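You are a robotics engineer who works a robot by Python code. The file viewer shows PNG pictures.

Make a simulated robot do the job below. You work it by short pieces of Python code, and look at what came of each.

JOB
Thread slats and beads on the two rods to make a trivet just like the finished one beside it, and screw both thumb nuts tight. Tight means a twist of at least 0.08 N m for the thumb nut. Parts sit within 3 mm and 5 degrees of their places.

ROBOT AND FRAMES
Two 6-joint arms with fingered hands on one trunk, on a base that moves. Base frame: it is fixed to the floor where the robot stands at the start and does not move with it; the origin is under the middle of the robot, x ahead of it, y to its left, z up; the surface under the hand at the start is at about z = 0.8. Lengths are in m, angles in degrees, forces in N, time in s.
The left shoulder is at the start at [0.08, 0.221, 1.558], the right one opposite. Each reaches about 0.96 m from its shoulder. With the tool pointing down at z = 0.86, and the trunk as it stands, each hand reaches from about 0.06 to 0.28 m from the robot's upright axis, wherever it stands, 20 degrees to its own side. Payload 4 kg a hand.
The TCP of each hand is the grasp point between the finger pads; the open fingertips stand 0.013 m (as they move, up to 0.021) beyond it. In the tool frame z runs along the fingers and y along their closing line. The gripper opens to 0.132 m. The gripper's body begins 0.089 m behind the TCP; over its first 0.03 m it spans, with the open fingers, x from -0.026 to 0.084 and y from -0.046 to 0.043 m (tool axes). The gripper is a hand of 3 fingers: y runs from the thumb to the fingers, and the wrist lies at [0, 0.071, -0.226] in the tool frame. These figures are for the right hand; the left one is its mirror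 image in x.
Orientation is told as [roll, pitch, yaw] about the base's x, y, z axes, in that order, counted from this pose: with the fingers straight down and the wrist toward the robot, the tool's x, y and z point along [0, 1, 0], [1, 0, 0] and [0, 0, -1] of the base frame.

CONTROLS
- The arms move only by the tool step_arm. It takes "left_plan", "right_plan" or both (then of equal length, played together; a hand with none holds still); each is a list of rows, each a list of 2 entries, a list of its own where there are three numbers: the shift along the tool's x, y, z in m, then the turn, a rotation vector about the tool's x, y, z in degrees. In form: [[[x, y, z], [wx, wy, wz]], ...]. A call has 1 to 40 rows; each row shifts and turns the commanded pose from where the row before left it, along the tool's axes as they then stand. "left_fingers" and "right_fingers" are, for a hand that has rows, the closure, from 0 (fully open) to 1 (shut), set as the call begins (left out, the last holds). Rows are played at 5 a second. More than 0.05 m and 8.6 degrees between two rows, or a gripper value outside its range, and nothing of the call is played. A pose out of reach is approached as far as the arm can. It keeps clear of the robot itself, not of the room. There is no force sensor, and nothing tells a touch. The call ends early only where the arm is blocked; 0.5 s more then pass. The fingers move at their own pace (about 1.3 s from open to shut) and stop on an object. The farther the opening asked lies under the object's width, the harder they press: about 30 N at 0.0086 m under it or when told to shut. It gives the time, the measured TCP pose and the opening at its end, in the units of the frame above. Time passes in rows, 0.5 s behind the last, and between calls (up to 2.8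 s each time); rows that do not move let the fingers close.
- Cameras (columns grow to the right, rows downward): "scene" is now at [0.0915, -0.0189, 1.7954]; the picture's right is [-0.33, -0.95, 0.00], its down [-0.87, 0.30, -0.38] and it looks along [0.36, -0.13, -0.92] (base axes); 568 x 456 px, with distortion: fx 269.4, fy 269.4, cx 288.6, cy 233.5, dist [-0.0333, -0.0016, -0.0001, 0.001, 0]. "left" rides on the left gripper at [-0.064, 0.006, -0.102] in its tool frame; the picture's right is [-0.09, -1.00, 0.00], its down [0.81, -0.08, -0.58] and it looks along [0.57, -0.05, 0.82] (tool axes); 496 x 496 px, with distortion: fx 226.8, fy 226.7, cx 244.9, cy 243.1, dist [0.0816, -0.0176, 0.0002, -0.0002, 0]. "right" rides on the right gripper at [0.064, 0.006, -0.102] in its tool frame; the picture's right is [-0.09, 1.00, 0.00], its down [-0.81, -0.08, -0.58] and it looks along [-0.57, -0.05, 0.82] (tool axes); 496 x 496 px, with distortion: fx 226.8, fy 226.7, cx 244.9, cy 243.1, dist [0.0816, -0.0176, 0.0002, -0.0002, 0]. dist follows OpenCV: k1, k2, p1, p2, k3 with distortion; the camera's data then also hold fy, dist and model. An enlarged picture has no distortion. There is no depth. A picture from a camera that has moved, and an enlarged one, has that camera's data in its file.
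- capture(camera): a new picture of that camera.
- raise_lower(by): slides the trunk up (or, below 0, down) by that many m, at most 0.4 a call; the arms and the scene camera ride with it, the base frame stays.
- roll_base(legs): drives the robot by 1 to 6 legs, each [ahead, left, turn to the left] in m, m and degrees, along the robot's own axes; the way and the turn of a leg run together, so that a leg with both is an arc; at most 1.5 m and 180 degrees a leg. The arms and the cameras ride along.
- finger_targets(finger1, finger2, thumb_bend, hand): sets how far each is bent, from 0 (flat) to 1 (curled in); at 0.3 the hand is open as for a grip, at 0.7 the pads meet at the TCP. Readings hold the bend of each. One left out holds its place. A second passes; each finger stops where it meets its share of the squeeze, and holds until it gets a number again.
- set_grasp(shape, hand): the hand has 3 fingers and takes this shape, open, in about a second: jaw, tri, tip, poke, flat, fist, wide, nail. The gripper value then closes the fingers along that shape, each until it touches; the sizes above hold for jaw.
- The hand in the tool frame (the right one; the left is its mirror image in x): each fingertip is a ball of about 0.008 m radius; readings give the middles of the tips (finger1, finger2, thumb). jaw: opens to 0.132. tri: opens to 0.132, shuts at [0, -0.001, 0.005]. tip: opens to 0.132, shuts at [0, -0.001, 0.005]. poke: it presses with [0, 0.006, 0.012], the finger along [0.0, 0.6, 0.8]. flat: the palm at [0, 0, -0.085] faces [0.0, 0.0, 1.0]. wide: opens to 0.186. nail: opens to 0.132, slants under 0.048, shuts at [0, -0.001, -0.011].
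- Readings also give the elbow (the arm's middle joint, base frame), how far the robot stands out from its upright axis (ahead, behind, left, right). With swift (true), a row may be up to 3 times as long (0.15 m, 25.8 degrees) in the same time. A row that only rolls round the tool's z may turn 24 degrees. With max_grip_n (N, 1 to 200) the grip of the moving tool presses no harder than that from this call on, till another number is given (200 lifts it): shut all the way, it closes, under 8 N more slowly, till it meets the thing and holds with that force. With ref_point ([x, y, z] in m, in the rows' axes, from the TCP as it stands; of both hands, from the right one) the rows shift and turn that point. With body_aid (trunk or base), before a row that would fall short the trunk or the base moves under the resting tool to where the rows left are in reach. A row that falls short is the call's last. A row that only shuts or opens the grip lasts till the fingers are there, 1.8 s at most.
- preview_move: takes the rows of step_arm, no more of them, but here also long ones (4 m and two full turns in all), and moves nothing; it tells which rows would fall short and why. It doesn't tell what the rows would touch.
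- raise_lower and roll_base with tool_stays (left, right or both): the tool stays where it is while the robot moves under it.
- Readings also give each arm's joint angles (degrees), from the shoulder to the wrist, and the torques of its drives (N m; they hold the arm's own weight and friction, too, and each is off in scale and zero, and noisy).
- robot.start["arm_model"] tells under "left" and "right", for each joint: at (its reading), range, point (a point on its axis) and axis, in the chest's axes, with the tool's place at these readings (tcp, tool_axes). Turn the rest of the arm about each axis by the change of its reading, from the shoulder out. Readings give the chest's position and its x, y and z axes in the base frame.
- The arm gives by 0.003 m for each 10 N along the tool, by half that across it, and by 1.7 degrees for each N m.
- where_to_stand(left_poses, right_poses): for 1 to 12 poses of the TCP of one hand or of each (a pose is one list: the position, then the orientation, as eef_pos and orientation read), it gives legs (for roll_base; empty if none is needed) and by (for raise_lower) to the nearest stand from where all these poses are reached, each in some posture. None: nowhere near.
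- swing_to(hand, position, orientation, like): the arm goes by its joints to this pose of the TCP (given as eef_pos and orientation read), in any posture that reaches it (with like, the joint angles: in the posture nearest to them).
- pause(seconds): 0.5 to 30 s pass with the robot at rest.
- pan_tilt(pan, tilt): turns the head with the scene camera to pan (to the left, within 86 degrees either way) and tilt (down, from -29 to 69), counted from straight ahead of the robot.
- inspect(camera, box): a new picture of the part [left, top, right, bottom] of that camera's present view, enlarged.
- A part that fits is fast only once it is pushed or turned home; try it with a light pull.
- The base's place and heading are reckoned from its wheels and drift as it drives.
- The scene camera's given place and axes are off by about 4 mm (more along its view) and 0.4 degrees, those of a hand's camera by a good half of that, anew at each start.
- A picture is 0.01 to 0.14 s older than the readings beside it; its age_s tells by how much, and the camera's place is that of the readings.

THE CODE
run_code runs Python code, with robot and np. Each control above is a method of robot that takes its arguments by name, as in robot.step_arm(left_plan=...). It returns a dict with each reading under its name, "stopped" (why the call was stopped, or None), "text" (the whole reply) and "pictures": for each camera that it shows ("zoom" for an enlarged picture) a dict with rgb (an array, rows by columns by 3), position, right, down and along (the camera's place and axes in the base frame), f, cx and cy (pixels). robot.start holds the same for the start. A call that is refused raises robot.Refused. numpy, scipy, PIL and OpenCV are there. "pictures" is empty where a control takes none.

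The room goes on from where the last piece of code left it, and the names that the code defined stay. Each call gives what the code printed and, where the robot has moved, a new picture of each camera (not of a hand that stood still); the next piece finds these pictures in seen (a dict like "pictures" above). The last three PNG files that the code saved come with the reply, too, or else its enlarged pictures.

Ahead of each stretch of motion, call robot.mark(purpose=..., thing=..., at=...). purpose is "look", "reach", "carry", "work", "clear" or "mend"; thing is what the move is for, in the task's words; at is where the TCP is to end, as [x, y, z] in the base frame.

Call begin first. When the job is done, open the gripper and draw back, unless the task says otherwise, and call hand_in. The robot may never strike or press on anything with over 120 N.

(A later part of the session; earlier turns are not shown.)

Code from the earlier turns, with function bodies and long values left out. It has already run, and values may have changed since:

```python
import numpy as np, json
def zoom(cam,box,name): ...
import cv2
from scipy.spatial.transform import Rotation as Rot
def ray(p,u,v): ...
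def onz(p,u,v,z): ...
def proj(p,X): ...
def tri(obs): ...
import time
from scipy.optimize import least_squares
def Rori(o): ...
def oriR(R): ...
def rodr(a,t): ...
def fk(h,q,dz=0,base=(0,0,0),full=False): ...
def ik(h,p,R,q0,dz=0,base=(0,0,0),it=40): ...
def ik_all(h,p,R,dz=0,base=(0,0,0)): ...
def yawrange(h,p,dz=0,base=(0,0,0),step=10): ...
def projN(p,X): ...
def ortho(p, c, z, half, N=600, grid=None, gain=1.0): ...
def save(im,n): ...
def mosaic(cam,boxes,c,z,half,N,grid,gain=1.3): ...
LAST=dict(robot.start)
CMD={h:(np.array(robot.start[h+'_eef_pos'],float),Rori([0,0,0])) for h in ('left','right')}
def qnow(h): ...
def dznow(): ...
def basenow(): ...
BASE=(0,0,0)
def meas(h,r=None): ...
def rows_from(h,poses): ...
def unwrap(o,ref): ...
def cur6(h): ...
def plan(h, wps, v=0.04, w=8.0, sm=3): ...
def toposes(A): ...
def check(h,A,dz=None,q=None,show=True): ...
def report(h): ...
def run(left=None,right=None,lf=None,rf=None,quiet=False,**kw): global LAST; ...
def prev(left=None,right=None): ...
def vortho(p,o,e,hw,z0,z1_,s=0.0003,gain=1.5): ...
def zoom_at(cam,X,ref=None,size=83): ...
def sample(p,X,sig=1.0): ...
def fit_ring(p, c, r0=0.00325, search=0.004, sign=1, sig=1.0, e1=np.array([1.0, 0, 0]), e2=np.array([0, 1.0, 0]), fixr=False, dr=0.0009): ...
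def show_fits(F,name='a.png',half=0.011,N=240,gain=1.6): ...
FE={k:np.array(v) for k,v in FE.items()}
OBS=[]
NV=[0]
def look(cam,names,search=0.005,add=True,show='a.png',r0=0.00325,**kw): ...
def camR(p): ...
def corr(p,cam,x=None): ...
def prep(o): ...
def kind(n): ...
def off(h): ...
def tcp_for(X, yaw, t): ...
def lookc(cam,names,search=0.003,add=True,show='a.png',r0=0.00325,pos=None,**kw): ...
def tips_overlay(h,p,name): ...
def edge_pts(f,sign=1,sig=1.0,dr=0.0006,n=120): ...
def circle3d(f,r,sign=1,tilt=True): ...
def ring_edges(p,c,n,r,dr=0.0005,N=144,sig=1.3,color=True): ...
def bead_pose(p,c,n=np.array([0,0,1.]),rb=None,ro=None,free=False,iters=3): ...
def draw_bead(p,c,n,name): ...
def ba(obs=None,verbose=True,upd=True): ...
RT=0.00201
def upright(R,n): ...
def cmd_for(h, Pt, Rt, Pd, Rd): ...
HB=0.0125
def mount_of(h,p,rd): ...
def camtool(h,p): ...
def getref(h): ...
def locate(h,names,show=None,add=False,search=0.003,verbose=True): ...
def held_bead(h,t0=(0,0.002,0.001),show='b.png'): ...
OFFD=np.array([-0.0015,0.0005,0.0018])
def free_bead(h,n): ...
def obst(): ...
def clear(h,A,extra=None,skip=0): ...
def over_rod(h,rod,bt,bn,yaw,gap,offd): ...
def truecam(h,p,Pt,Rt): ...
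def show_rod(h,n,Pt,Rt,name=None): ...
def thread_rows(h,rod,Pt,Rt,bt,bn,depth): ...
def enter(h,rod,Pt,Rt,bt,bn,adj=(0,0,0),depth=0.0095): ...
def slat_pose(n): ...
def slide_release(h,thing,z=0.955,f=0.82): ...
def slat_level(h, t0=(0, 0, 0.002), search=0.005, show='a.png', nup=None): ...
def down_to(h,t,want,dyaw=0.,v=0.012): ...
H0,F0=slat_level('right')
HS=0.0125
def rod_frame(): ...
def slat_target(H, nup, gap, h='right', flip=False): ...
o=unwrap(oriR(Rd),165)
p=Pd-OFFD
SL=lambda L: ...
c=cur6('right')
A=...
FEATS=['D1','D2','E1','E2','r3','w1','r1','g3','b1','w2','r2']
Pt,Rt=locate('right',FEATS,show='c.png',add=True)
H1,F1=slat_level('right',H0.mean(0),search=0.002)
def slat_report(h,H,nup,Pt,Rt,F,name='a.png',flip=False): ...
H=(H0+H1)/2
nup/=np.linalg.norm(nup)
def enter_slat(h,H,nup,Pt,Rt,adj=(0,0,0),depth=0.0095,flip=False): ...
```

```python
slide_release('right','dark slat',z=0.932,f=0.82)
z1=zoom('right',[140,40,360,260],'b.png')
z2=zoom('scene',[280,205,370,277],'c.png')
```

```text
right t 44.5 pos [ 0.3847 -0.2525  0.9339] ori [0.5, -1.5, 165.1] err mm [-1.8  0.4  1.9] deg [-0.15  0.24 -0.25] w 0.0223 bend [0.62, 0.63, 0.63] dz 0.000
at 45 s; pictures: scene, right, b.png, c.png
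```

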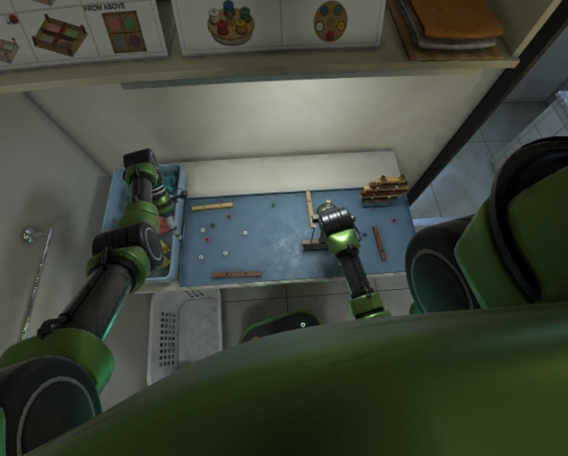

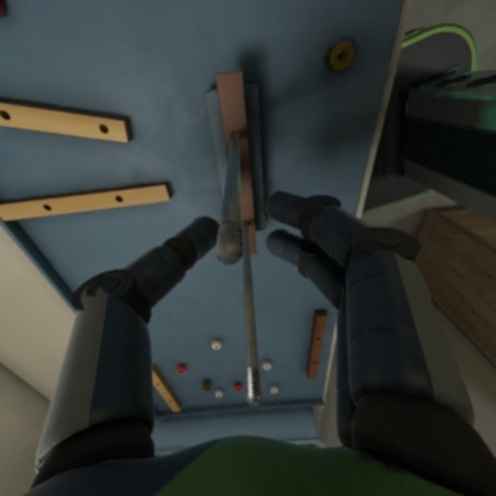

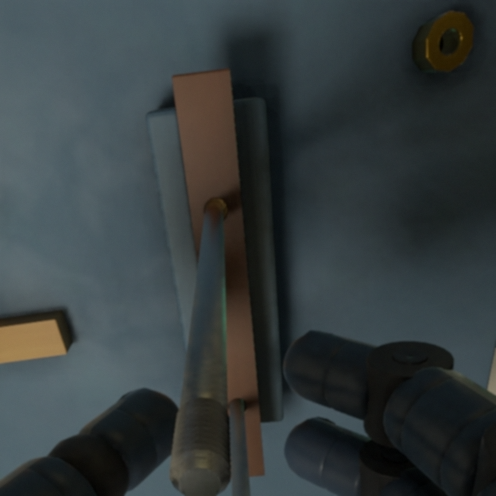

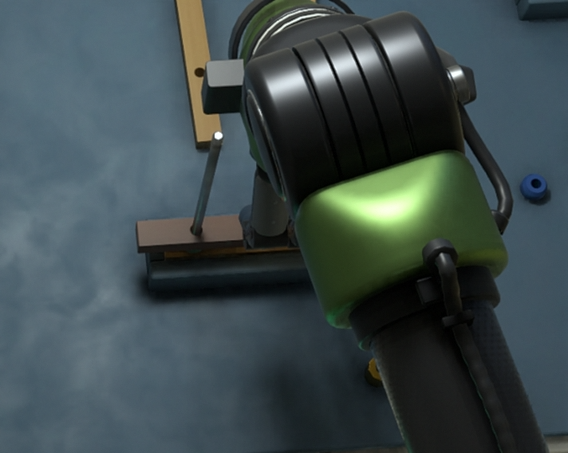

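```python
OFF={'right':OFFD,'left':np.array([-0.0012,0.001,0.0018])}
BT0={'right':np.array([0.0005,0.0031,0.0022]),'left':np.array([-0.0005,0.0031,0.0022])}
BN0={'right':np.array([-0.012,0.045,-1.]),'left':np.array([0.0,0.045,-1.])}
ZUP=1.04
def leave_wps(h,T,yaw,out=0.09):
    # up off the rods, across, and down onto T
    c=cur6(h);d=T[:2]-c[:2];L=np.linalg.norm(d);u=d/L;k=min(0.6,(out+0.03)/L)
    return [([c[0],c[1],ZUP],None),([*(c[:2]+k*d),ZUP-0.008],c[5]+k*(yaw-c[5])),([*(T[:2]-0.015*u),T[2]+0.055],yaw),(T+[0,0,0.02],yaw,0.03),(T,yaw,0.015)]
def safe(h,A,extra=None):
    Q,E=check(h,A);clear(h,A,extra);assert E.max()<0.002,'out of reach'
def hover_bead(h,n,yaw):
    T=tcp_for(FE[n],yaw,(0.0,0.0028));T[2]=FE[n][2]+0.0028
    return T,T-OFF[h]+[0,0,0.022]
def pick_bead(h,n,force=6,zt=0.0028):
    t=free_bead(h,n);assert abs(t[0])<0.006 and abs(t[1]-0.003)<0.006 and 0.018<t[2]<0.032
    sx=1 if h=='right' else -1
    r=run(**{h:down_to(h,t,(0.0003*sx,0.0028,zt))},quiet=True);tq=LAST[h+'_joint torques']
    t=free_bead(h,n)
    if abs(t[0]-0.0003*sx)>0.0018 or abs(t[1]-0.0028)>0.002 or t[2]>0.0038:
        c=cur6(h);run(**{h:plan(h,[(c[:3]+CMD[h][1]@(t-[0.0003*sx,0.0028,zt]),None,0.004)],sm=1)},quiet=True);t=free_bead(h,n)
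    r=run(**{h:np.array([cur6(h)]),h[0]+'f':1.0},max_grip_n=force);print(tq,LAST[h+'_joint torques'])
    assert 0.003<LAST[h+'_gripper_width']<0.013
    return held_bead(h)
def carry_wps(h,p,o,out=0.10):
    c=cur6(h);d=c[:2]-p[:2];L=np.linalg.norm(d);k=min(0.8,(out+0.04)/L)
    return [(c[:3]+[0,0,0.022],None,0.012),([*(c[:2]-0.04*d),c[2]+0.07],None),([*(p[:2]+k*d),ZUP-0.005],o+k*(c[3:]-o)),(p+[0,0,0.024],o,0.035),(p,o,0.01)]
robot.mark(purpose='reach',thing='white bead',at=FE['w1'].tolist())
T,Th=hover_bead('right','w1',150)
A=plan('right',leave_wps('right',Th,150));safe('right',A)
r=run(right=A,rf=0.83)
bt,bn=pick_bead('right','w1')
```

```text
right n 16 maxerr 0.0000 qmin [ -34.  -21.   52.  -42.  -76. -168.] qmax [  3.  19. 127.  -8. -54. -97.] end [-34.  19.  52. -42. -59. -97.]
 clearance rod1 [6, 6, 6, 10, 13, 21, 25, 50, 80, 87, 89, 105, 129, 151, 164, 169, 170]
 clearance rod2 [6, 6, 6, 10, 26, 53, 86, 119, 128, 136, 151, 172, 197, 219, 232, 237, 238]
right t 48.1 pos [0.5295 0.0046 0.8444] ori [0.0, -0.2, 150.2] err mm [-1.8  0.3  1.7] deg [0.1  0.17 0.2 ] w 0.0213 bend [0.63, 0.63, 0.64] dz 0.000
w1 in tool mm [ 0.75  2.49 23.44] q 0.93
w1 in tool mm [1.88 2.85 2.28] q 0.97
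right t 50.3 pos [0.5311 0.0054 0.8244] ori [-0.1, 0.0, 150.1] err mm [-0.2  1.7  2.3] deg [ 0.09 -0.05  0.1 ] w 0.001 bend [0.69, 0.68, 0.69] dz 0.000
[-0.55, 12.99, 0.1, 5.7, -0.08, 0.08, 0.03] [-0.89, 10.86, 0.59, 5.19, 0.35, -0.12, 0.01]
Traceback (most recent call last):
  File "code40", line 32, in <module>
    bt,bn=pick_bead('right','w1')
          ~~~~~~~~~^^^^^^^^^^^^^^
  File "code40", line 23, in pick_bead
    assert 0.003<LAST[h+'_gripper_width']<0.013
           ^^^^^^^^^^^^^^^^^^^^^^^^^^^^^^^^^^^^
AssertionError
at 50 s; pictures: scene, right, b.png
```

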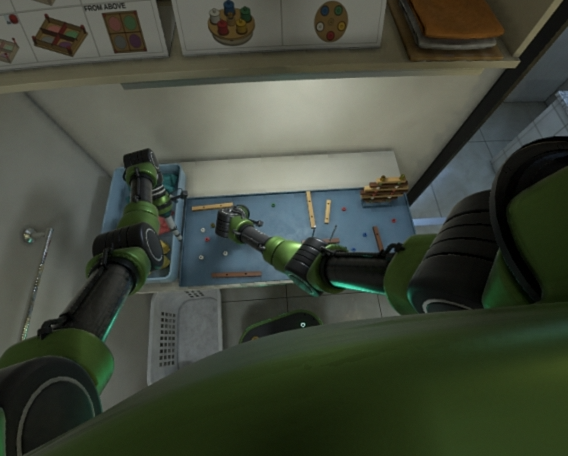

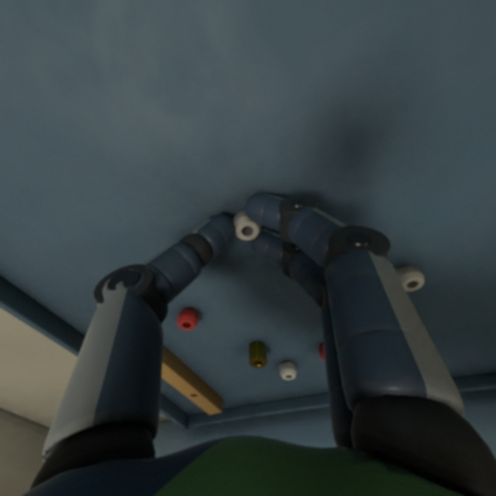

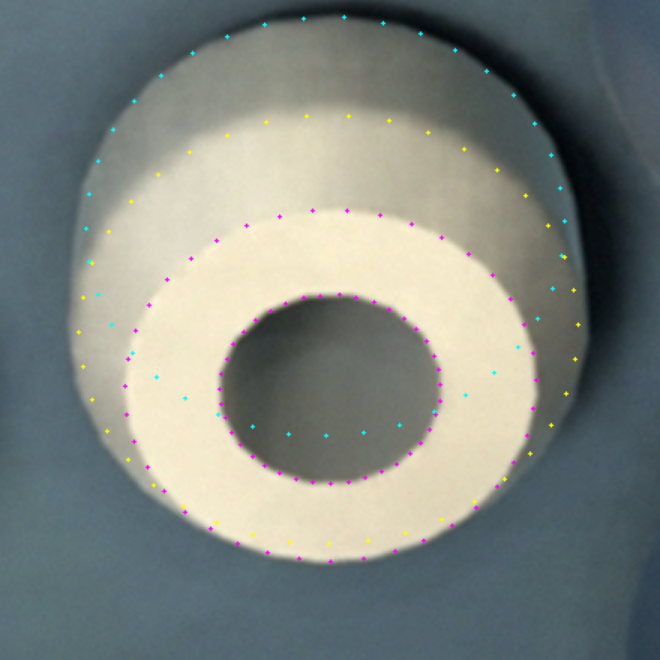

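```python
print(LAST['right_fingertips'])
bt,bn=held_bead('right')
z1=zoom('right',[200,175,300,275],'c.png')
```

```text
[[0.0121, 0.0091, 0.0059], [-0.0121, 0.0097, 0.0066], [-0.0008, -0.0129, 0.0045]]
bead top in tool mm [0.09 1.7  2.66] lean(tool x,y) deg [-1.4  1. ] sd z 0.02 q 0.94
at 50 s; pictures: b.png, c.png
```

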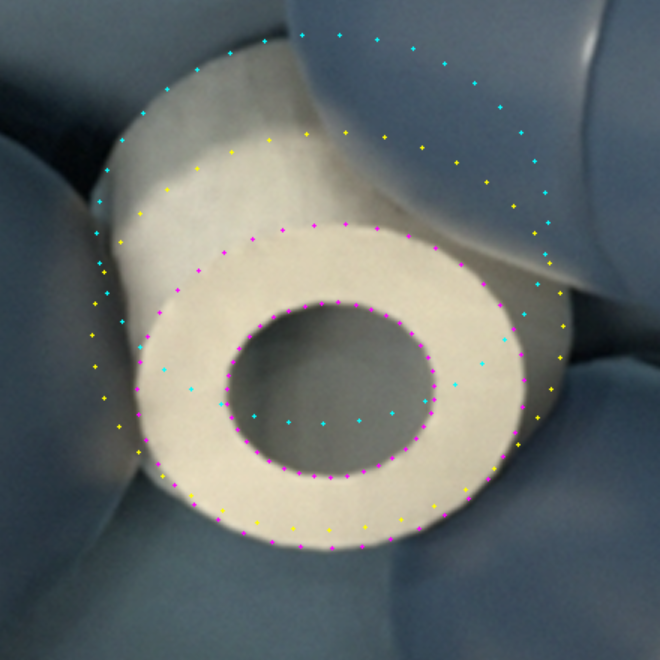

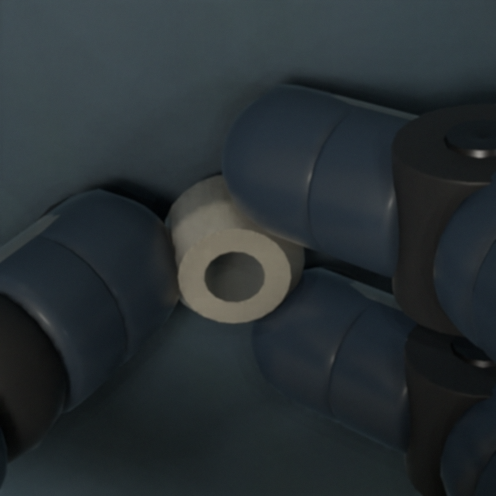

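```python
def fit_tip(p,X,search=0.0012):
    # rod tip disc, bright or dull: strongest colour edge on a circle of the known radius
    c=np.array(X,float);th=np.linspace(0,2*np.pi,48,endpoint=False);e1=np.array([1.,0,0]);e2=np.array([0,1.,0]);U=np.cos(th)[:,None]*e1+np.sin(th)[:,None]*e2
    g=np.arange(-search,search+1e-9,0.0001);G=c+g[:,None,None]*e1+g[None,:,None]*e2
    I=lambda r:sample(p,G[:,:,None,:]+r*U,1.0)
    a,b=I(RT-0.0002),I(RT+0.0002);mid=sample(p,G,1.0)[:,:,None,:]
    d=np.sqrt(np.linalg.norm(a-b,axis=-1)).mean(-1)-0.7*np.sqrt(np.linalg.norm(I(RT-0.0004)-mid,axis=-1)).mean(-1)
    i,j=np.unravel_index(d.argmax(),d.shape);c=G[i,j];r=RT
    for it in range(2):
        E=ring_edges(p,c,np.array([0,0,1.]),r,dr=0.0003,N=72,sig=1.0)[:,:2]-c[:2]
        if len(E)<10:return dict(c=c,r=r,res=1,n=0,p=p,e1=e1,e2=e2)
        f=least_squares(lambda x:np.r_[(np.hypot(E[:,0]-x[0],E[:,1]-x[1])-x[2])*1000,(x[2]-RT)*1000],[0,0,r],loss='cauchy',f_scale=0.05)
        c=c+[f.x[0],f.x[1],0];r=f.x[2]
    return dict(c=c,r=r,res=float(np.median(np.abs(f.fun))),n=len(E),p=p,e1=e1,e2=e2)
def locate(h,names,show=None,add=False,search=0.003,verbose=True):
    ref=getref(h);F=[];NV[0]+=1;P,R=camtool(h,ref);o=ref['position'];Rc=camR(ref)
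    def solve(G):
        def res(W):
            Q=Rot.from_rotvec(W[3:]).as_matrix();oc=P+W[:3]+Q@(o-P);out=[W/np.array([.0008]*3+[.002]*3)]
            for f in G:
                D=FE[f['name']]-oc;out.append(np.cross(Q@Rc@f['dc'],D)/max(0.00005,0.0005*f['dist0']))
                if kind(f['name'])=='rod' and not f['part']:out.append([(f['r']/f['dist0']*np.linalg.norm(D)-RT)/0.00002])
            return np.concatenate(out)
        return least_squares(res,np.zeros(6),loss='soft_l1',f_scale=2,x_scale=1e-3)
    for n in names:
        X=FE[n];u,v=proj(ref,X)
        if not(10<u<486 and 10<v<486) or kind(n)=='rod': continue
        f=fit_ring(corr(zoom_at(h,X,ref),h),X,r0=0.0033 if kind(n)=='bead' else 0.0035,search=search)
        f.update(name=n,cam=h,view=NV[0]);prep(f);rexp=0.00325 if kind(n)=='bead' else 0.0035
        f['ok']=f['res']<0.1 and f['n']>50 and abs(f['r']/rexp-1)<0.1;F.append(f)
    W=solve([f for f in F if f['ok']]).x;W1=W.copy();nf=sum(f['ok'] for f in F)
    for n in names:
        if kind(n)!='rod':continue
        Q=Rot.from_rotvec(W[3:]).as_matrix();X=P+Q.T@(FE[n]-P-W[:3]);u,v=proj(ref,X)
        if not(10<u<486 and 10<v<486):continue
        f=fit_tip(corr(zoom_at(h,X,ref),h),X,0.0015 if nf>2 else 0.0025);f.update(name=n,cam=h,view=NV[0]);prep(f)
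        f['ok']=f['res']<0.07 and f['n']>40 and abs(f['r']/RT-1)<0.08;f['part']=f['dist0']>0.14;F.append(f)
        if verbose:print(' ',n,'seen minus map mm',((f['c']-X)*1000).round(2)[:2],'r %.3f res %.2f n %d'%(f['r']*1000,f['res'],f['n']))
    if show and F:show_fits(F,show,N=180)
    G=[f for f in F if f['ok']];s=solve(G);W=s.x
    Pt,Rt=P+W[:3],Rot.from_rotvec(W[3:]).as_matrix()@R
    if verbose:print('true-cmd mm',((Pt-CMD[h][0])*1000).round(2),'deg',Rot.from_matrix(Rt@CMD[h][1].T).as_rotvec(degrees=True).round(2),'W',(W[:3]*1000).round(1),'cost %.1f'%s.cost,'used',[f['name'] for f in G],'bad',[f['name'] for f in F if not f['ok']])
    if add:OBS.extend(G)
    return Pt,Rt
GONE={'g1','g2','C1','C2','w1'}
def feats(ex=()): return [n for n in FE if n not in GONE and n not in ex]
def carry_bead(h,thing,rod,yaw,bt0=None,bn0=None,wps=None):
    bn0=BN0[h] if bn0 is None else bn0
    p,o=over_rod(h,rod,BT0[h] if bt0 is None else bt0,bn0/np.linalg.norm(bn0),yaw,0.0045,OFF[h])
    robot.mark(purpose='carry',thing=thing,at=[p[0],p[1],0.957])
    A=plan(h,wps(p,o) if wps else carry_wps(h,p,o));safe(h,A);run(**{h:A})
    Pt,Rt=locate(h,feats([rod]),show='a.png',add=True)
    bt,bn=held_bead(h);e=Pt+Rt@(bt-HB*bn)-FE[rod]
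    print('bottom minus rod mm',(e*1000).round(2),'lean',np.degrees((Rt@bn)[:2]).round(1))
    return Pt,Rt,bt,bn
Pt,Rt,bt,bn=carry_bead('right','white bead','rod1',150)
```

```text
right n 16 maxerr 0.0000 qmin [ -34.  -17.   45.  -44.  -84. -144.] qmax [ -6.  21. 125. -21. -55. -94.] end [  -6.  -17.  122.  -21.  -75. -144.]
 clearance rod1 [170, 170, 169, 167, 158, 141, 123, 113, 115, 113, 84, 54, 29, 21, 15, 7, 2]
right t 54.1 pos [ 0.3977 -0.2208  1.0169] ori [-0.6, -2.6, 149.9] err mm [-1.6 -0.8  1.7] deg [-0.06  0.06 -0.11] w 0.0025 bend [0.69, 0.69, 0.7] dz -0.000
  rod2 seen minus map mm [ 0.15 -0.12] r 2.012 res 0.01 n 72
true-cmd mm [-0.76 -0.25  1.93] deg [-0.07  0.07 -0.04] W [-0.7  0.5  0.2] cost 1.3 used ['w2', 'w3', 'w4', 'r1', 'r2', 'A1', 'A2', 'D1', 'D2', 'E1', 'E2', 'r3', 'rod2'] bad ['g3', 'B1', 'B2']
bead top in tool mm [-0.16  2.43  1.99] lean(tool x,y) deg [0.1 0.7] sd z 0.01 q 0.88
bottom minus rod mm [ 1.38 -0.18  4.83] lean [ 1.3 -1.6]
at 54 s; pictures: scene, right, a.png, b.png
```

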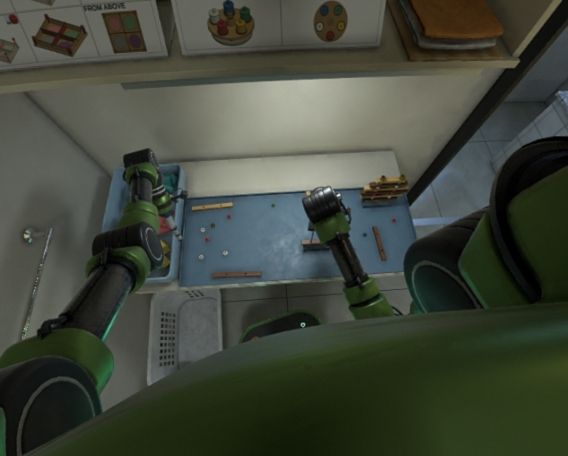

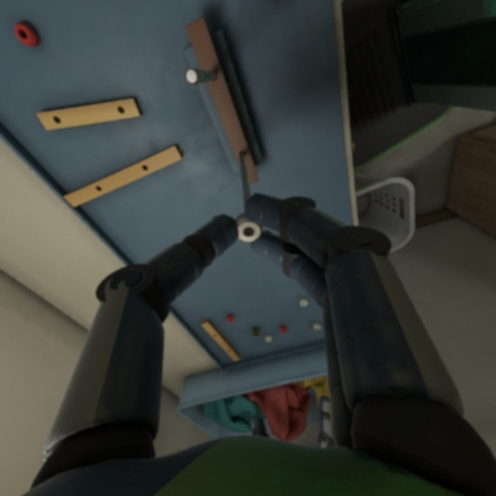

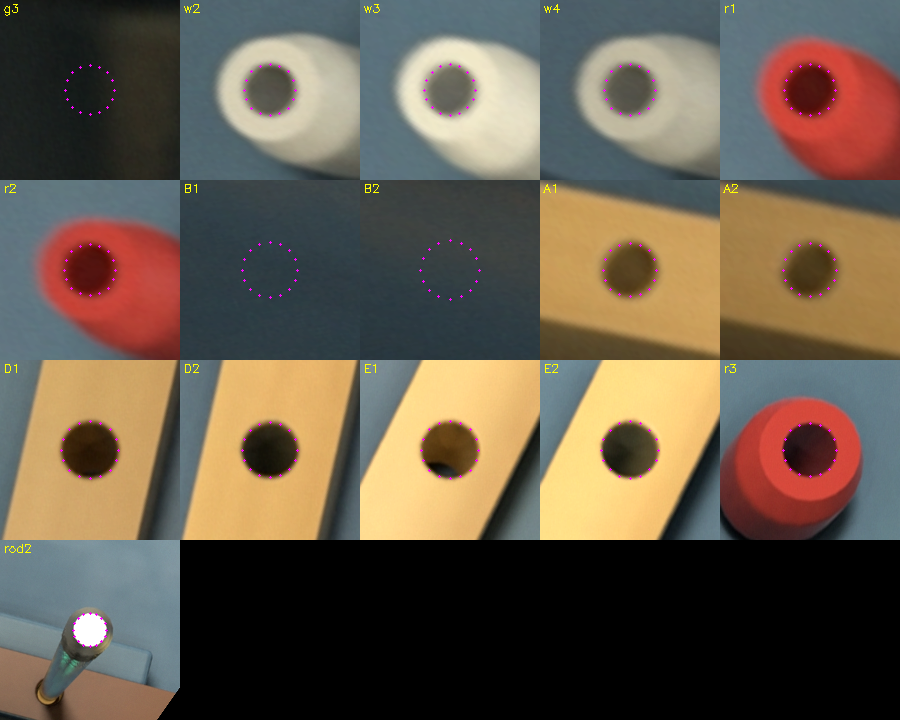

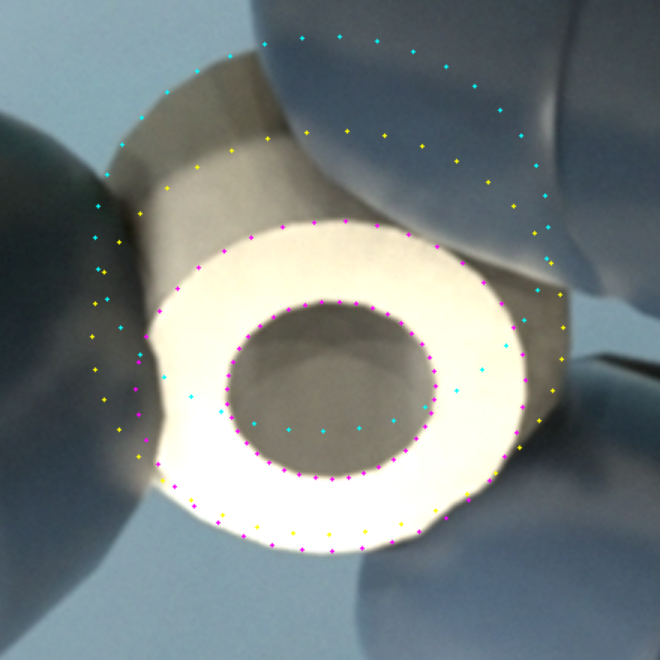

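```python
enter('right','rod1',Pt,Rt,bt,bn)
```

```text
right t 55.6 pos [ 0.3965 -0.2187  1.0032] ori [-0.1, -0.6, 150.0] err mm [-1.1  0.8  2.2] deg [ 0.07 -0.16  0.  ] w 0.0025 bend [0.69, 0.69, 0.7] dz -0.000
[-0.62, 3.32, -0.35, 7.58, -0.22, 0.33, 0.01]
at 56 s; pictures: scene, right, b.png
```

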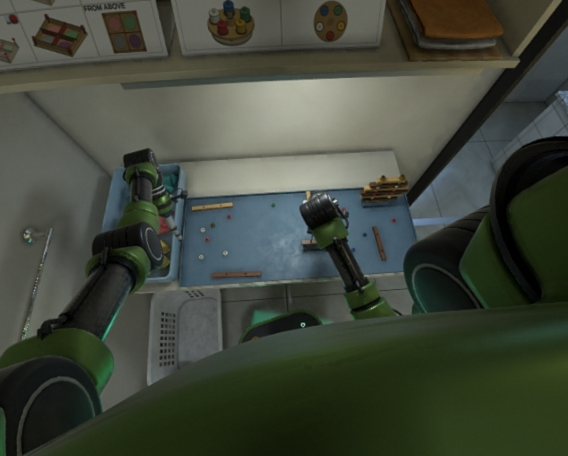

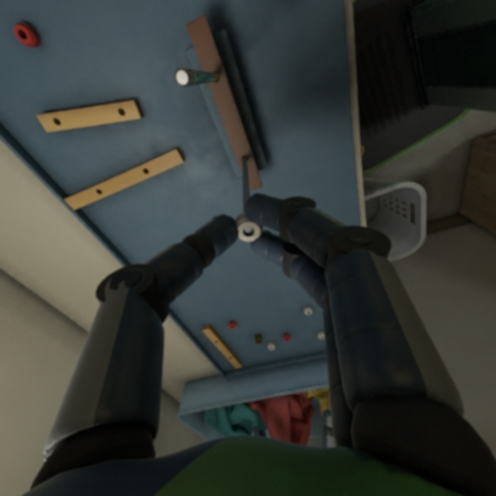

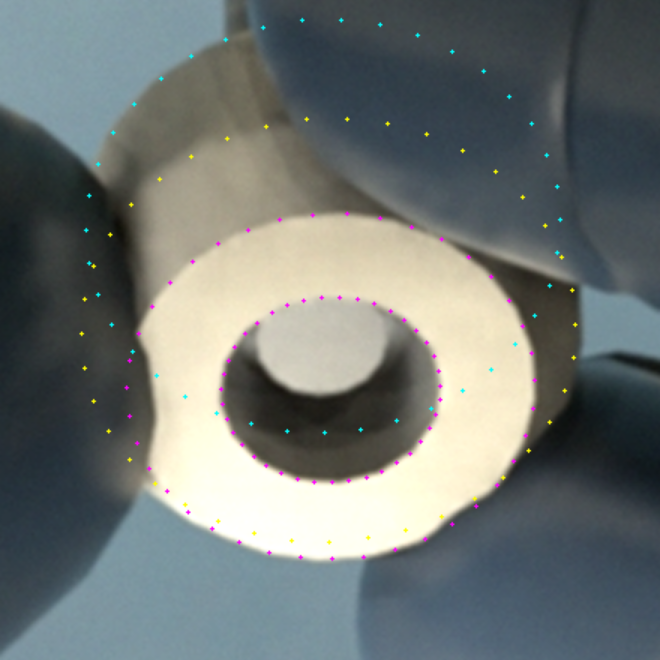

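```python
def pick_bead(h,n,force=6,zt=0.0033):
    t=free_bead(h,n);assert abs(t[0])<0.006 and abs(t[1]-0.003)<0.006 and 0.018<t[2]<0.032
    sx=1 if h=='right' else -1
    r=run(**{h:down_to(h,t,(0.0003*sx,0.0026,zt))},quiet=True);tq=LAST[h+'_joint torques']
    t=free_bead(h,n)
    if abs(t[0]-0.0003*sx)>0.002 or abs(t[1]-0.0026)>0.0022 or t[2]>0.0041:
        c=cur6(h);run(**{h:plan(h,[(c[:3]+CMD[h][1]@(t-[0.0003*sx,0.0026,zt-0.0004]),None,0.004)],sm=1)},quiet=True);t=free_bead(h,n)
    r=run(**{h:np.array([cur6(h)]),h[0]+'f':1.0},max_grip_n=force);print(tq,LAST[h+'_joint torques'],LAST[h+'_fingertips'])
    GONE.add(n);bt,bn=held_bead(h)
    ft=np.array(LAST[h+'_fingertips']);g=ft[:2,1].mean()-ft[2,1]
    assert 0.0185<g<0.029 and abs(bt[0])<0.003 and bt[2]<0.0045 and abs(bn[2])>0.99
    return bt,bn
BN0['right']=np.array([-0.008,0.025,-1.]);BT0['right']=np.array([0.0002,0.0028,0.0024])
slide_release('right','white bead',z=0.957,f=0.83)
z1=zoom('right',[170,80,330,240],'c.png')
robot.mark(purpose='reach',thing='white bead',at=FE['w2'].tolist())
T,Th=hover_bead('right','w2',170)
check('right',np.array([np.r_[T,0,0,170]]))
A=plan('right',leave_wps('right',Th,170));safe('right',A)
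r=run(right=A)
bt,bn=pick_bead('right','w2')
Pt,Rt,bt,bn=carry_bead('right','white bead','rod2',155,wps=lambda p,o:carry_wps('right',p,o,out=0.17))
```

```text
right t 58.0 pos [ 0.3968 -0.2191  0.9585] ori [-0.1, -0.6, 150.0] err mm [-0.8  0.4  1.5] deg [ 0.07 -0.16  0.  ] w 0.0224 bend [0.63, 0.63, 0.63] dz -0.000
right n 1 maxerr 0.0000 qmin [ -46.   20.   46.  -44.  -51. -100.] qmax [ -46.   20.   46.  -44.  -51. -100.] end [ -46.   20.   46.  -44.  -51. -100.]
right n 16 maxerr 0.0000 qmin [ -46.  -18.   53.  -41.  -81. -142.] qmax [  -8.   18.  125.  -24.  -54. -105.] end [ -46.   18.   53.  -41.  -54. -105.]
 clearance rod1 [-3, -3, -3, 7, 21, 43, 75, 107, 113, 122, 141, 166, 193, 216, 230, 235, 236]
 clearance rod2 [39, 39, 40, 50, 75, 108, 139, 152, 167, 185, 209, 235, 263, 286, 300, 305, 305]
right t 61.7 pos [0.4716 0.0993 0.8438] ori [-0.2, -0.1, 169.7] err mm [-1.5 -0.1  1.1] deg [ 0.21  0.06 -0.3 ] w 0.022 bend [0.63, 0.63, 0.64] dz 0.000
w2 in tool mm [ 1.08  2.2  23.34] q 0.92
w2 in tool mm [1.94 3.62 3.56] q 0.95
right t 64.4 pos [0.4735 0.1007 0.824 ] ori [-0.2, -0.1, 169.7] err mm [0.1 2.2 1.3] deg [ 0.21  0.06 -0.3 ] w 0.0041 bend [0.69, 0.68, 0.69] dz 0.000
[-0.19, 13.31, -0.11, 6.36, -0.55, 0.01, -0.07] [-0.06, 13.36, -0.13, 7.32, -0.47, -0.23, 0.01] [[0.0117, 0.0096, 0.0047], [-0.0122, 0.0109, 0.0049], [-0.0003, -0.0091, 0.0038]]
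bead top in tool mm [0.49 3.92 2.63] lean(tool x,y) deg [-1.7  4. ] sd z 0.05 q 0.77
right n 20 maxerr 0.0000 qmin [ -46.  -21.   47.  -43.  -80. -164.] qmax [  10.   20.  128.  -10.  -51. -101.] end [  10.  -21.  125.  -10.  -67. -164.]
 clearance rod1 [235, 235, 235, 232, 221, 201, 176, 152, 134, 124, 122, 100, 71, 42, 23, 23, 26, 40, 46, 45, 44]
 clearance rod2 [305, 305, 305, 301, 291, 271, 246, 221, 199, 182, 169, 155, 139, 107, 77, 48, 26, 21, 15, 7, 2]
right t 69.1 pos [ 0.3798 -0.2866  1.0174] ori [-0.3, -1.4, 155.0] err mm [-1.5  1.1  1.9] deg [-0.16  0.04 -0.  ] w 0.0039 bend [0.69, 0.68, 0.69] dz -0.001
  rod1 seen minus map mm [0.18 0.88] r 1.989 res 0.03 n 69
true-cmd mm [-1.04  0.66  1.06] deg [-0.09  0.1  -0.03] W [ 0.6 -1.1 -0. ] cost 6.1 used ['w3', 'w4', 'r1', 'r2', 'A1', 'D1', 'D2', 'E1', 'E2', 'r3', 'b1', 'rod1'] bad ['g3', 'B1', 'B2', 'A2']
bead top in tool mm [0.21 3.57 3.04] lean(tool x,y) deg [-0.6  3.3] sd z 0.06 q 0.75
bottom minus rod mm [0.08 0.26 3.15] lean [-1.6  1. ]
at 69 s; pictures: scene, right, c.png, a.png, b.png
```

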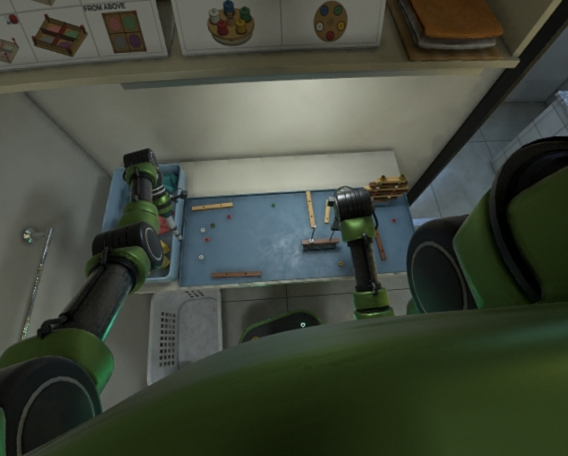

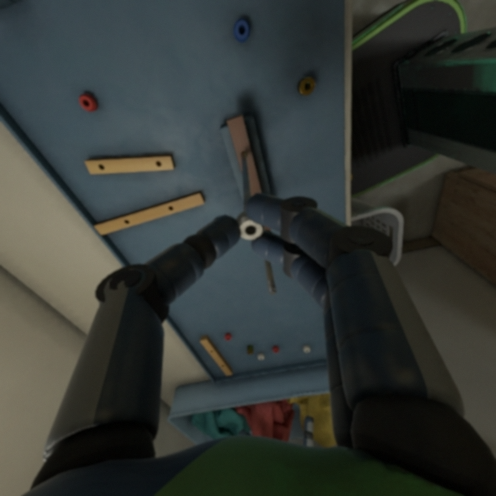

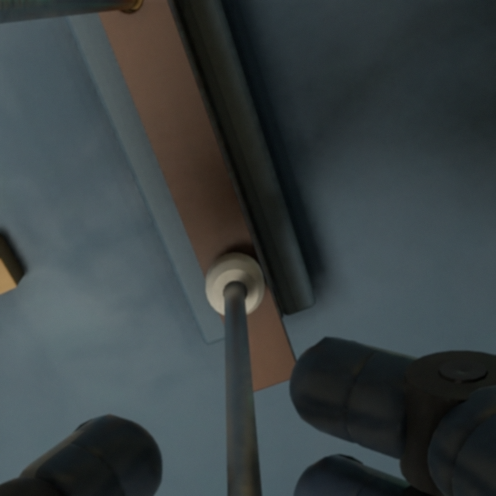

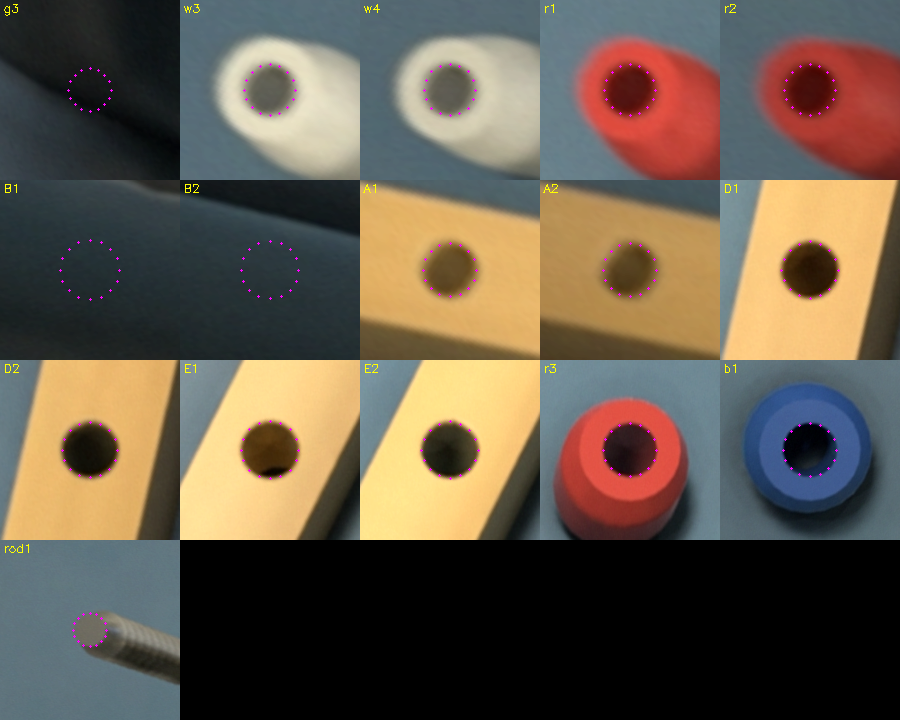

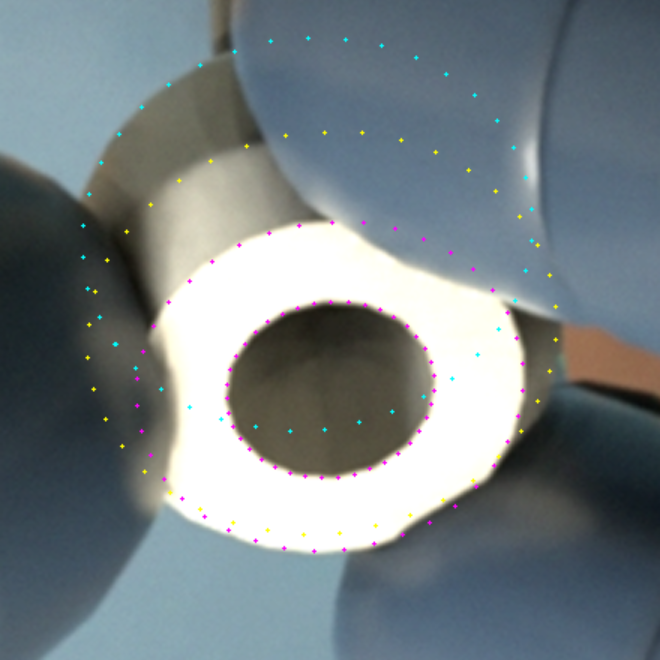

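```python
t0=time.time();ba();print(time.time()-t0,FE['rod1'],FE['rod2'])
Pt,Rt=locate('right',feats(['rod2']))
bt,bn=held_bead('right',show=None);e=Pt+Rt@(bt-HB*bn)-FE['rod2'];print(e*1000)
assert np.hypot(e[0],e[1])<0.002
enter('right','rod2',Pt,Rt,bt,bn)
```

```text
cost 16.5 n 119
left [0.5  0.02 0.43] [-0.   -0.02  0.04] sd [1.09 1.11 1.16] [0.14 0.12 0.11]
right [ 0.7  -1.32 -1.05] [-0.08  0.04  0.17] sd [0.66 0.89 1.03] [0.04 0.07 0.09]
scene [ 1.36 -2.1  -0.42] [-0.22  0.19 -0.38] sd [1.27 1.29 2.21] [0.06 0.06 0.1 ]
{'bead': np.float64(0.8197), 'rod': np.float64(0.9986), 'slat': np.float64(0.8204)} [0.0014 0.0012 0.0014] rodr 0.0019964837821953357 pitch 0.07000404205599844
big []
 view 6 right [-0.08 -1.02  0.39] [-0.    0.   -0.03]
 view 11 right [0.66 1.17 0.35] [0.03 0.08 0.02]
 view 14 right [-0.08  0.61 -0.31] [0.03 0.02 0.04]
 view 17 right [ 0.17 -0.29 -0.93] [ 0.01 -0.08 -0.04]
 view 18 right [-0.01  0.05  0.43] [-0.08  0.03  0.07]
 view 19 right [-0.14 -0.06 -0.27] [ 0.03 -0.01 -0.02]
 view 20 right [-0.75  0.56  0.05] [ 0.04 -0.03 -0.06]
 view 21 right [ 0.7  -0.8   0.33] [-0.01 -0.04  0.02]
1.2834842205047607 [ 0.3948 -0.2182  0.9986] [ 0.3771 -0.286   0.9986]
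  rod1 seen minus map mm [-0.05 -0.01] r 1.977 res 0.02 n 70
true-cmd mm [-0.91  0.97  1.41] deg [-0.13  0.17 -0.04] W [ 0.7 -0.8  0.3] cost 1.3 used ['w3', 'w4', 'r1', 'r2', 'A1', 'D1', 'D2', 'E1', 'E2', 'r3', 'b1', 'rod1'] bad ['g3', 'B1', 'B2', 'A2']
bead top in tool mm [0.2  3.6  2.97] lean(tool x,y) deg [-0.6  3.4] sd z 0.07 q 0.74
[0.1823 0.3844 2.9264]
right t 70.5 pos [ 0.3806 -0.2886  1.0042] ori [-0.9, -3.6, 155.0] err mm [-0.9 -0.2  1.2] deg [ 0.24  0.26 -0.03] w 0.0039 bend [0.69, 0.68, 0.69] dz -0.001
[-0.06, 3.16, -0.23, 8.04, -0.05, 0.38, 0.02]
at 70 s; pictures: scene, right, b.png
```

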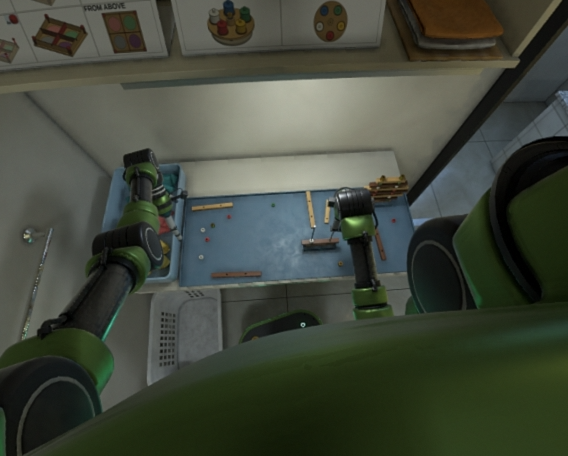

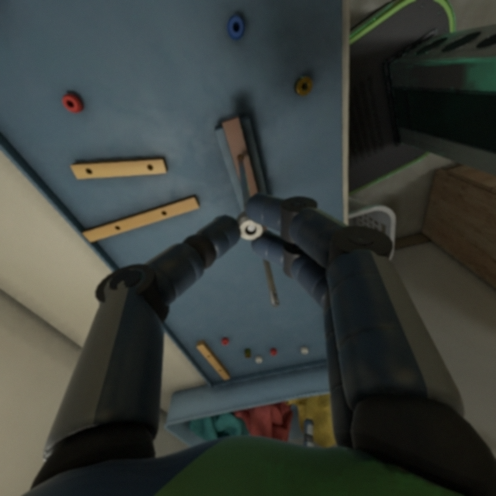

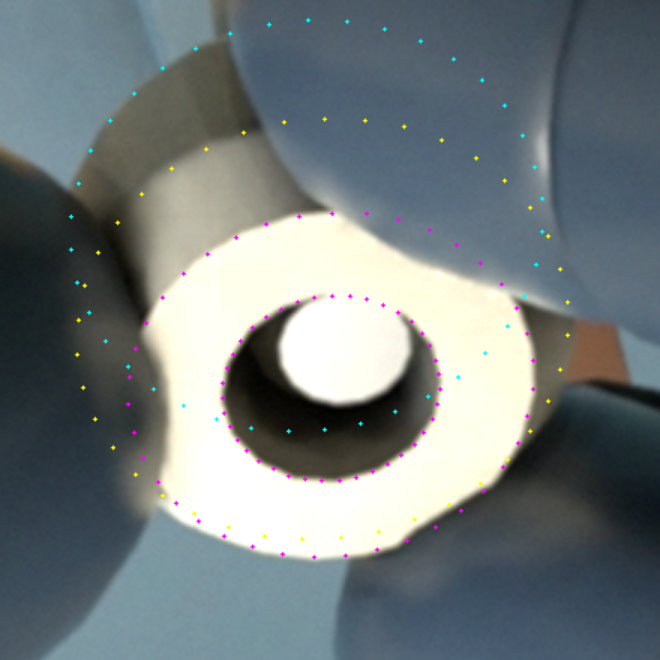

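```python
def arm_clear(h,Q):
    O=obst();out={}
    for q in Q:
        _,_,pts,_=fk(h,q,dznow(),BASE,True);a,b=pts[2],pts[4]
        for n,X in O.items():
            t=np.clip((X-a)@(b-a)/((b-a)@(b-a)),0,1);d=np.linalg.norm(X-a-t[:,None]*(b-a),axis=1).min()-0.065
            out[n]=min(out.get(n,9),d)
    if min(out.values())<0.06:print(' forearm clearance',{k:round(v*1000) for k,v in out.items()})
    assert min(out.values())>0.015
def safe(h,A,extra=None):
    Q,E=check(h,A);clear(h,A,extra);arm_clear(h,Q);assert E.max()<0.002,'out of reach'
def hover_slat(h,n,yawref):
    cC,hd=slat_pose(n);yaw=hd+90;yaw+=180*np.round((yawref-yaw)/180)
    T=tcp_for(cC,yaw,(0,-0.0003));T[2]=cC[2]+0.0026
    return T,T-OFF[h]+[0,0,0.022],yaw
def pick_slat(h,n,zt=0.0026,turn=True,force=12):
    H,F=slat_level(h,(0,0,0.025),show=None);assert 0.018<H[:,2].mean()<0.032 and max(f['res'] for f in F)<0.12
    ang=np.degrees(np.arctan2(H[0][1]-H[1][1],H[0][0]-H[1][0]))
    r=run(**{h:down_to(h,H.mean(0),(0,-0.0003,zt),-ang if turn else 0)},quiet=True);tq=LAST[h+'_joint torques']
    H,F=slat_level(h,show=None);t=H.mean(0)
    if abs(t[1])>0.0025 or t[2]>0.0035:
        c=cur6(h);run(**{h:plan(h,[(c[:3]+CMD[h][1]@(t-[t[0],-0.0003,zt-0.0003]),None,0.004)],sm=1)},quiet=True)
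    r=run(**{h:np.array([cur6(h)]),h[0]+'f':1.0},max_grip_n=force);print(tq,LAST[h+'_joint torques'],LAST[h+'_fingertips'])
    GONE.update([n+'1',n+'2']);H,F=slat_level(h)
    return H
slide_release('right','white bead',z=0.957,f=0.8)
z1=zoom('right',[170,80,330,240],'c.png')
T,Th,yaw=hover_slat('right','D',80)
robot.mark(purpose='reach',thing='light slat',at=T.tolist())
A=plan('right',leave_wps('right',Th,yaw));safe('right',A)
r=run(right=A)
H0=pick_slat('right','D')
```

```text
right t 73.0 pos [ 0.3779 -0.2867  0.9591] ori [-0.9, -3.6, 155.0] err mm [-3.6  1.7  2.1] deg [ 0.24  0.26 -0.03] w 0.025 bend [0.62, 0.62, 0.62] dz -0.001
right n 17 maxerr 0.0000 qmin [  -2.  -20.   49.  -40.  -95. -164.] qmax [ 10.  21. 126.  -9. -61. -66.] end [ -2.  21.  49. -39. -84. -66.]
 clearance rod1 [40, 40, 41, 43, 43, 36, 37, 46, 49, 49, 50, 62, 47, 40, 52, 62, 66, 67]
 clearance rod2 [-3, -3, -3, 7, 21, 22, 24, 33, 47, 63, 78, 78, 58, 50, 57, 64, 68, 69]
right t 76.8 pos [ 0.542  -0.2747  0.8432] ori [0.3, 0.2, 77.3] err mm [-1.6 -0.2 -0. ] deg [-0.13  0.34  0.05] w 0.0252 bend [0.62, 0.62, 0.62] dz -0.000
holes in tool mm [35.7   0.05 23.77] [-34.29   0.06  23.36] ang -0.00 r [3.604 3.493] res [0.05, 0.03]
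holes in tool mm [34.72  0.07  2.63] [-35.28   0.08   2.2 ] ang -0.00 r [3.617 3.496] res [0.04, 0.03]
right t 79.1 pos [ 0.5417 -0.2741  0.8229] ori [0.2, 0.2, 77.3] err mm [-1.3 -0.1  0.6] deg [-0.15  0.24  0.05] w 0.0091 bend [0.66, 0.66, 0.67] dz -0.000
[0.38, 13.73, -0.08, 6.01, -0.31, -0.4, -0.06] [-0.06, 12.93, -0.16, 6.07, -0.29, -0.43, -0.12] [[0.0115, 0.0145, 0.0056], [-0.0129, 0.013, 0.006], [0.0003, -0.0154, 0.0045]]
holes in tool mm [35.12 -0.46  3.28] [-34.87  -0.44   2.88] ang -0.02 r [3.624 3.496] res [0.03, 0.03]
at 79 s; pictures: scene, right, c.png, a.png
```

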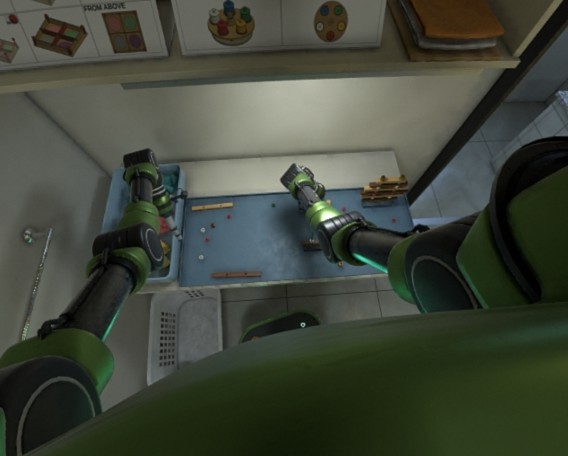

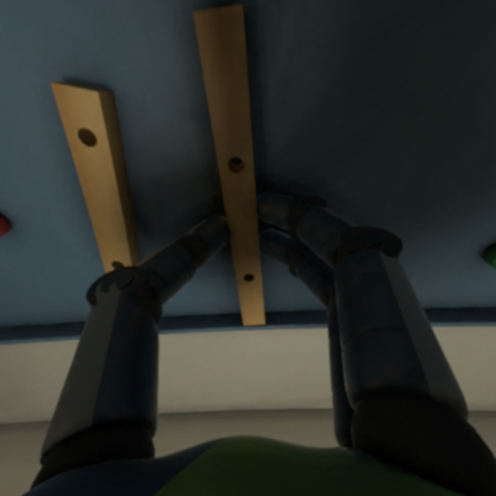

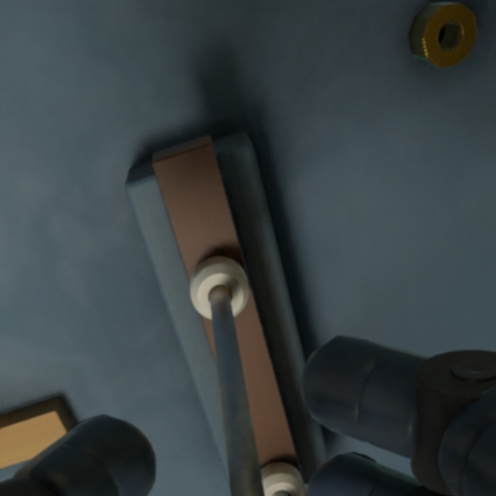

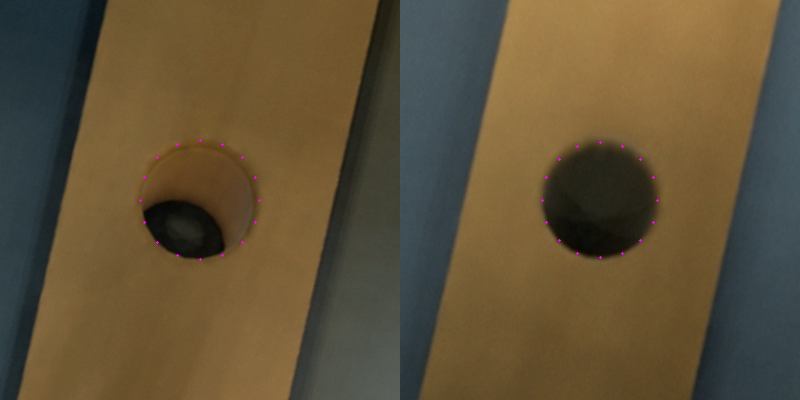

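```python
def slat_roll(h,H,F):
    k=0 if h=='right' else 1;p=F[k]['p'];P,R=camtool(h,p);o=p['position'];top=P+R@H[k];ex=R@(H[0]-H[1]);ex/=np.linalg.norm(ex)
    dn=R@np.array([0,0,1.]);dn-=ex*(ex@dn);dn/=np.linalg.norm(dn);ey=np.cross(dn,ex)
    th=np.linspace(0,2*np.pi,120,endpoint=False);U=np.cos(th)[:,None]*ex+np.sin(th)[:,None]*ey;best=[]
    for dx in np.arange(-0.0008,0.00081,0.00005):
        for dy in np.arange(-0.0016,0.00161,0.00005):
            c=top+0.0121*dn+dx*ex+dy*ey;X=c+0.00335*U
            Y=o+(X-o)*(((top-o)@dn)/((X-o)@dn))[:,None];ok=np.linalg.norm(Y-top,axis=1)<0.003
            if ok.sum()<12:continue
            d=np.linalg.norm(sample(p,c+0.00322*U[ok])-sample(p,c+0.00348*U[ok]),axis=1)
            best.append((np.sqrt(d).mean(),dx,dy))
    s,dx,dy=max(best);print('hole bottom offset mm',round(dx*1000,2),round(dy*1000,2),'score %.1f'%s)
    n=np.array([0,-dy/0.0121,-1.]);return n/np.linalg.norm(n)
def carry_slat(h,thing,H0,L,wps=None,flip=False,yawref=165,out=0.14):
    n0=np.array([0,0.02,-1.]);n0/=np.linalg.norm(n0)
    Pd,Rd=slat_target(H0,n0,0.0055,flip=flip);o=unwrap(oriR(Rd),yawref);p=Pd-OFF[h]
    robot.mark(purpose='carry',thing=thing,at=[p[0],p[1],0.94])
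    A=plan(h,wps(p,o) if wps else carry_wps(h,p,o,out));safe(h,A,SL(L));run(**{h:A})
    return measure_slat(h,H0,flip)
def measure_slat(h,H0,flip=False):
    Pt,Rt=locate(h,feats(['rod1','rod2']),add=True)
    ex=H0[0]-H0[1];ex/=np.linalg.norm(ex);n0=np.array([0,0,-1.]);n0-=ex*(ex@n0)
    H,F=slat_level(h,H0.mean(0),search=0.002,show=None,nup=n0);print('moved in grip mm',((H-H0)*1000).round(2).tolist())
    nup=slat_roll(h,H,F);slat_report(h,H,nup,Pt,Rt,F,flip=flip)
    return Pt,Rt,H,nup
c=cur6('right')
wps=lambda p,o:[(c[:3]+[-0.001,0,0.025],None,0.012),([0.535,-0.272,0.93],100),([0.50,-0.266,1.035],140),(p+[0.03,0,0.026],o),(p+[0,0,0.02],o,0.03),(p,o,0.01)]
Pt,Rt,H,nup=carry_slat('right','light slat',H0,0.166,wps)
z1=zoom('right',[120,0,360,330],'b.png')
```

```text
right n 19 maxerr 0.0000 qmin [  -2.  -21.   42.  -40.  -86. -168.] qmax [  3.  23. 128.  -8. -67. -63.] end [   3.  -21.  126.   -8.  -67. -168.]
 clearance rod1 [66, 66, 65, 64, 60, 53, 44, 45, 57, 67, 58, 56, 57, 54, 39, 27, 23, 15, 7, 2]
 clearance rod2 [68, 68, 68, 68, 69, 70, 68, 67, 65, 63, 64, 66, 66, 61, 45, 34, 23, 16, 8, 2]
right t 83.7 pos [ 0.3854 -0.2521  1.0191] ori [0.1, -1.4, 165.3] err mm [-1.7  0.3  1.2] deg [ 0.29  0.19 -0.05] w 0.0122 bend [0.67, 0.67, 0.66] dz -0.001
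true-cmd mm [-1.38  0.26  0.56] deg [ 0.27  0.2  -0.04] W [-0.  -0.1  0.5] cost 0.6 used ['w3', 'w4', 'r1', 'r2', 'B1', 'B2', 'A1', 'E1', 'E2', 'r3'] bad ['g3', 'A2']
holes in tool mm [35.33  0.28  1.71] [-34.66  -0.3    1.31] ang 0.47 r [3.571 3.512] res [0.03, 0.03]
moved in grip mm [[0.21, 0.74, -1.57], [0.21, 0.14, -1.57]]
hole bottom offset mm 0.0 -0.3 score 7.8
rod2 hole bottom minus tip mm [-0.65 -0.27  5.71]
rod1 hole bottom minus tip mm [-0.02 -0.43  5.96]
at 84 s; pictures: scene, right, a.png, b.png
```

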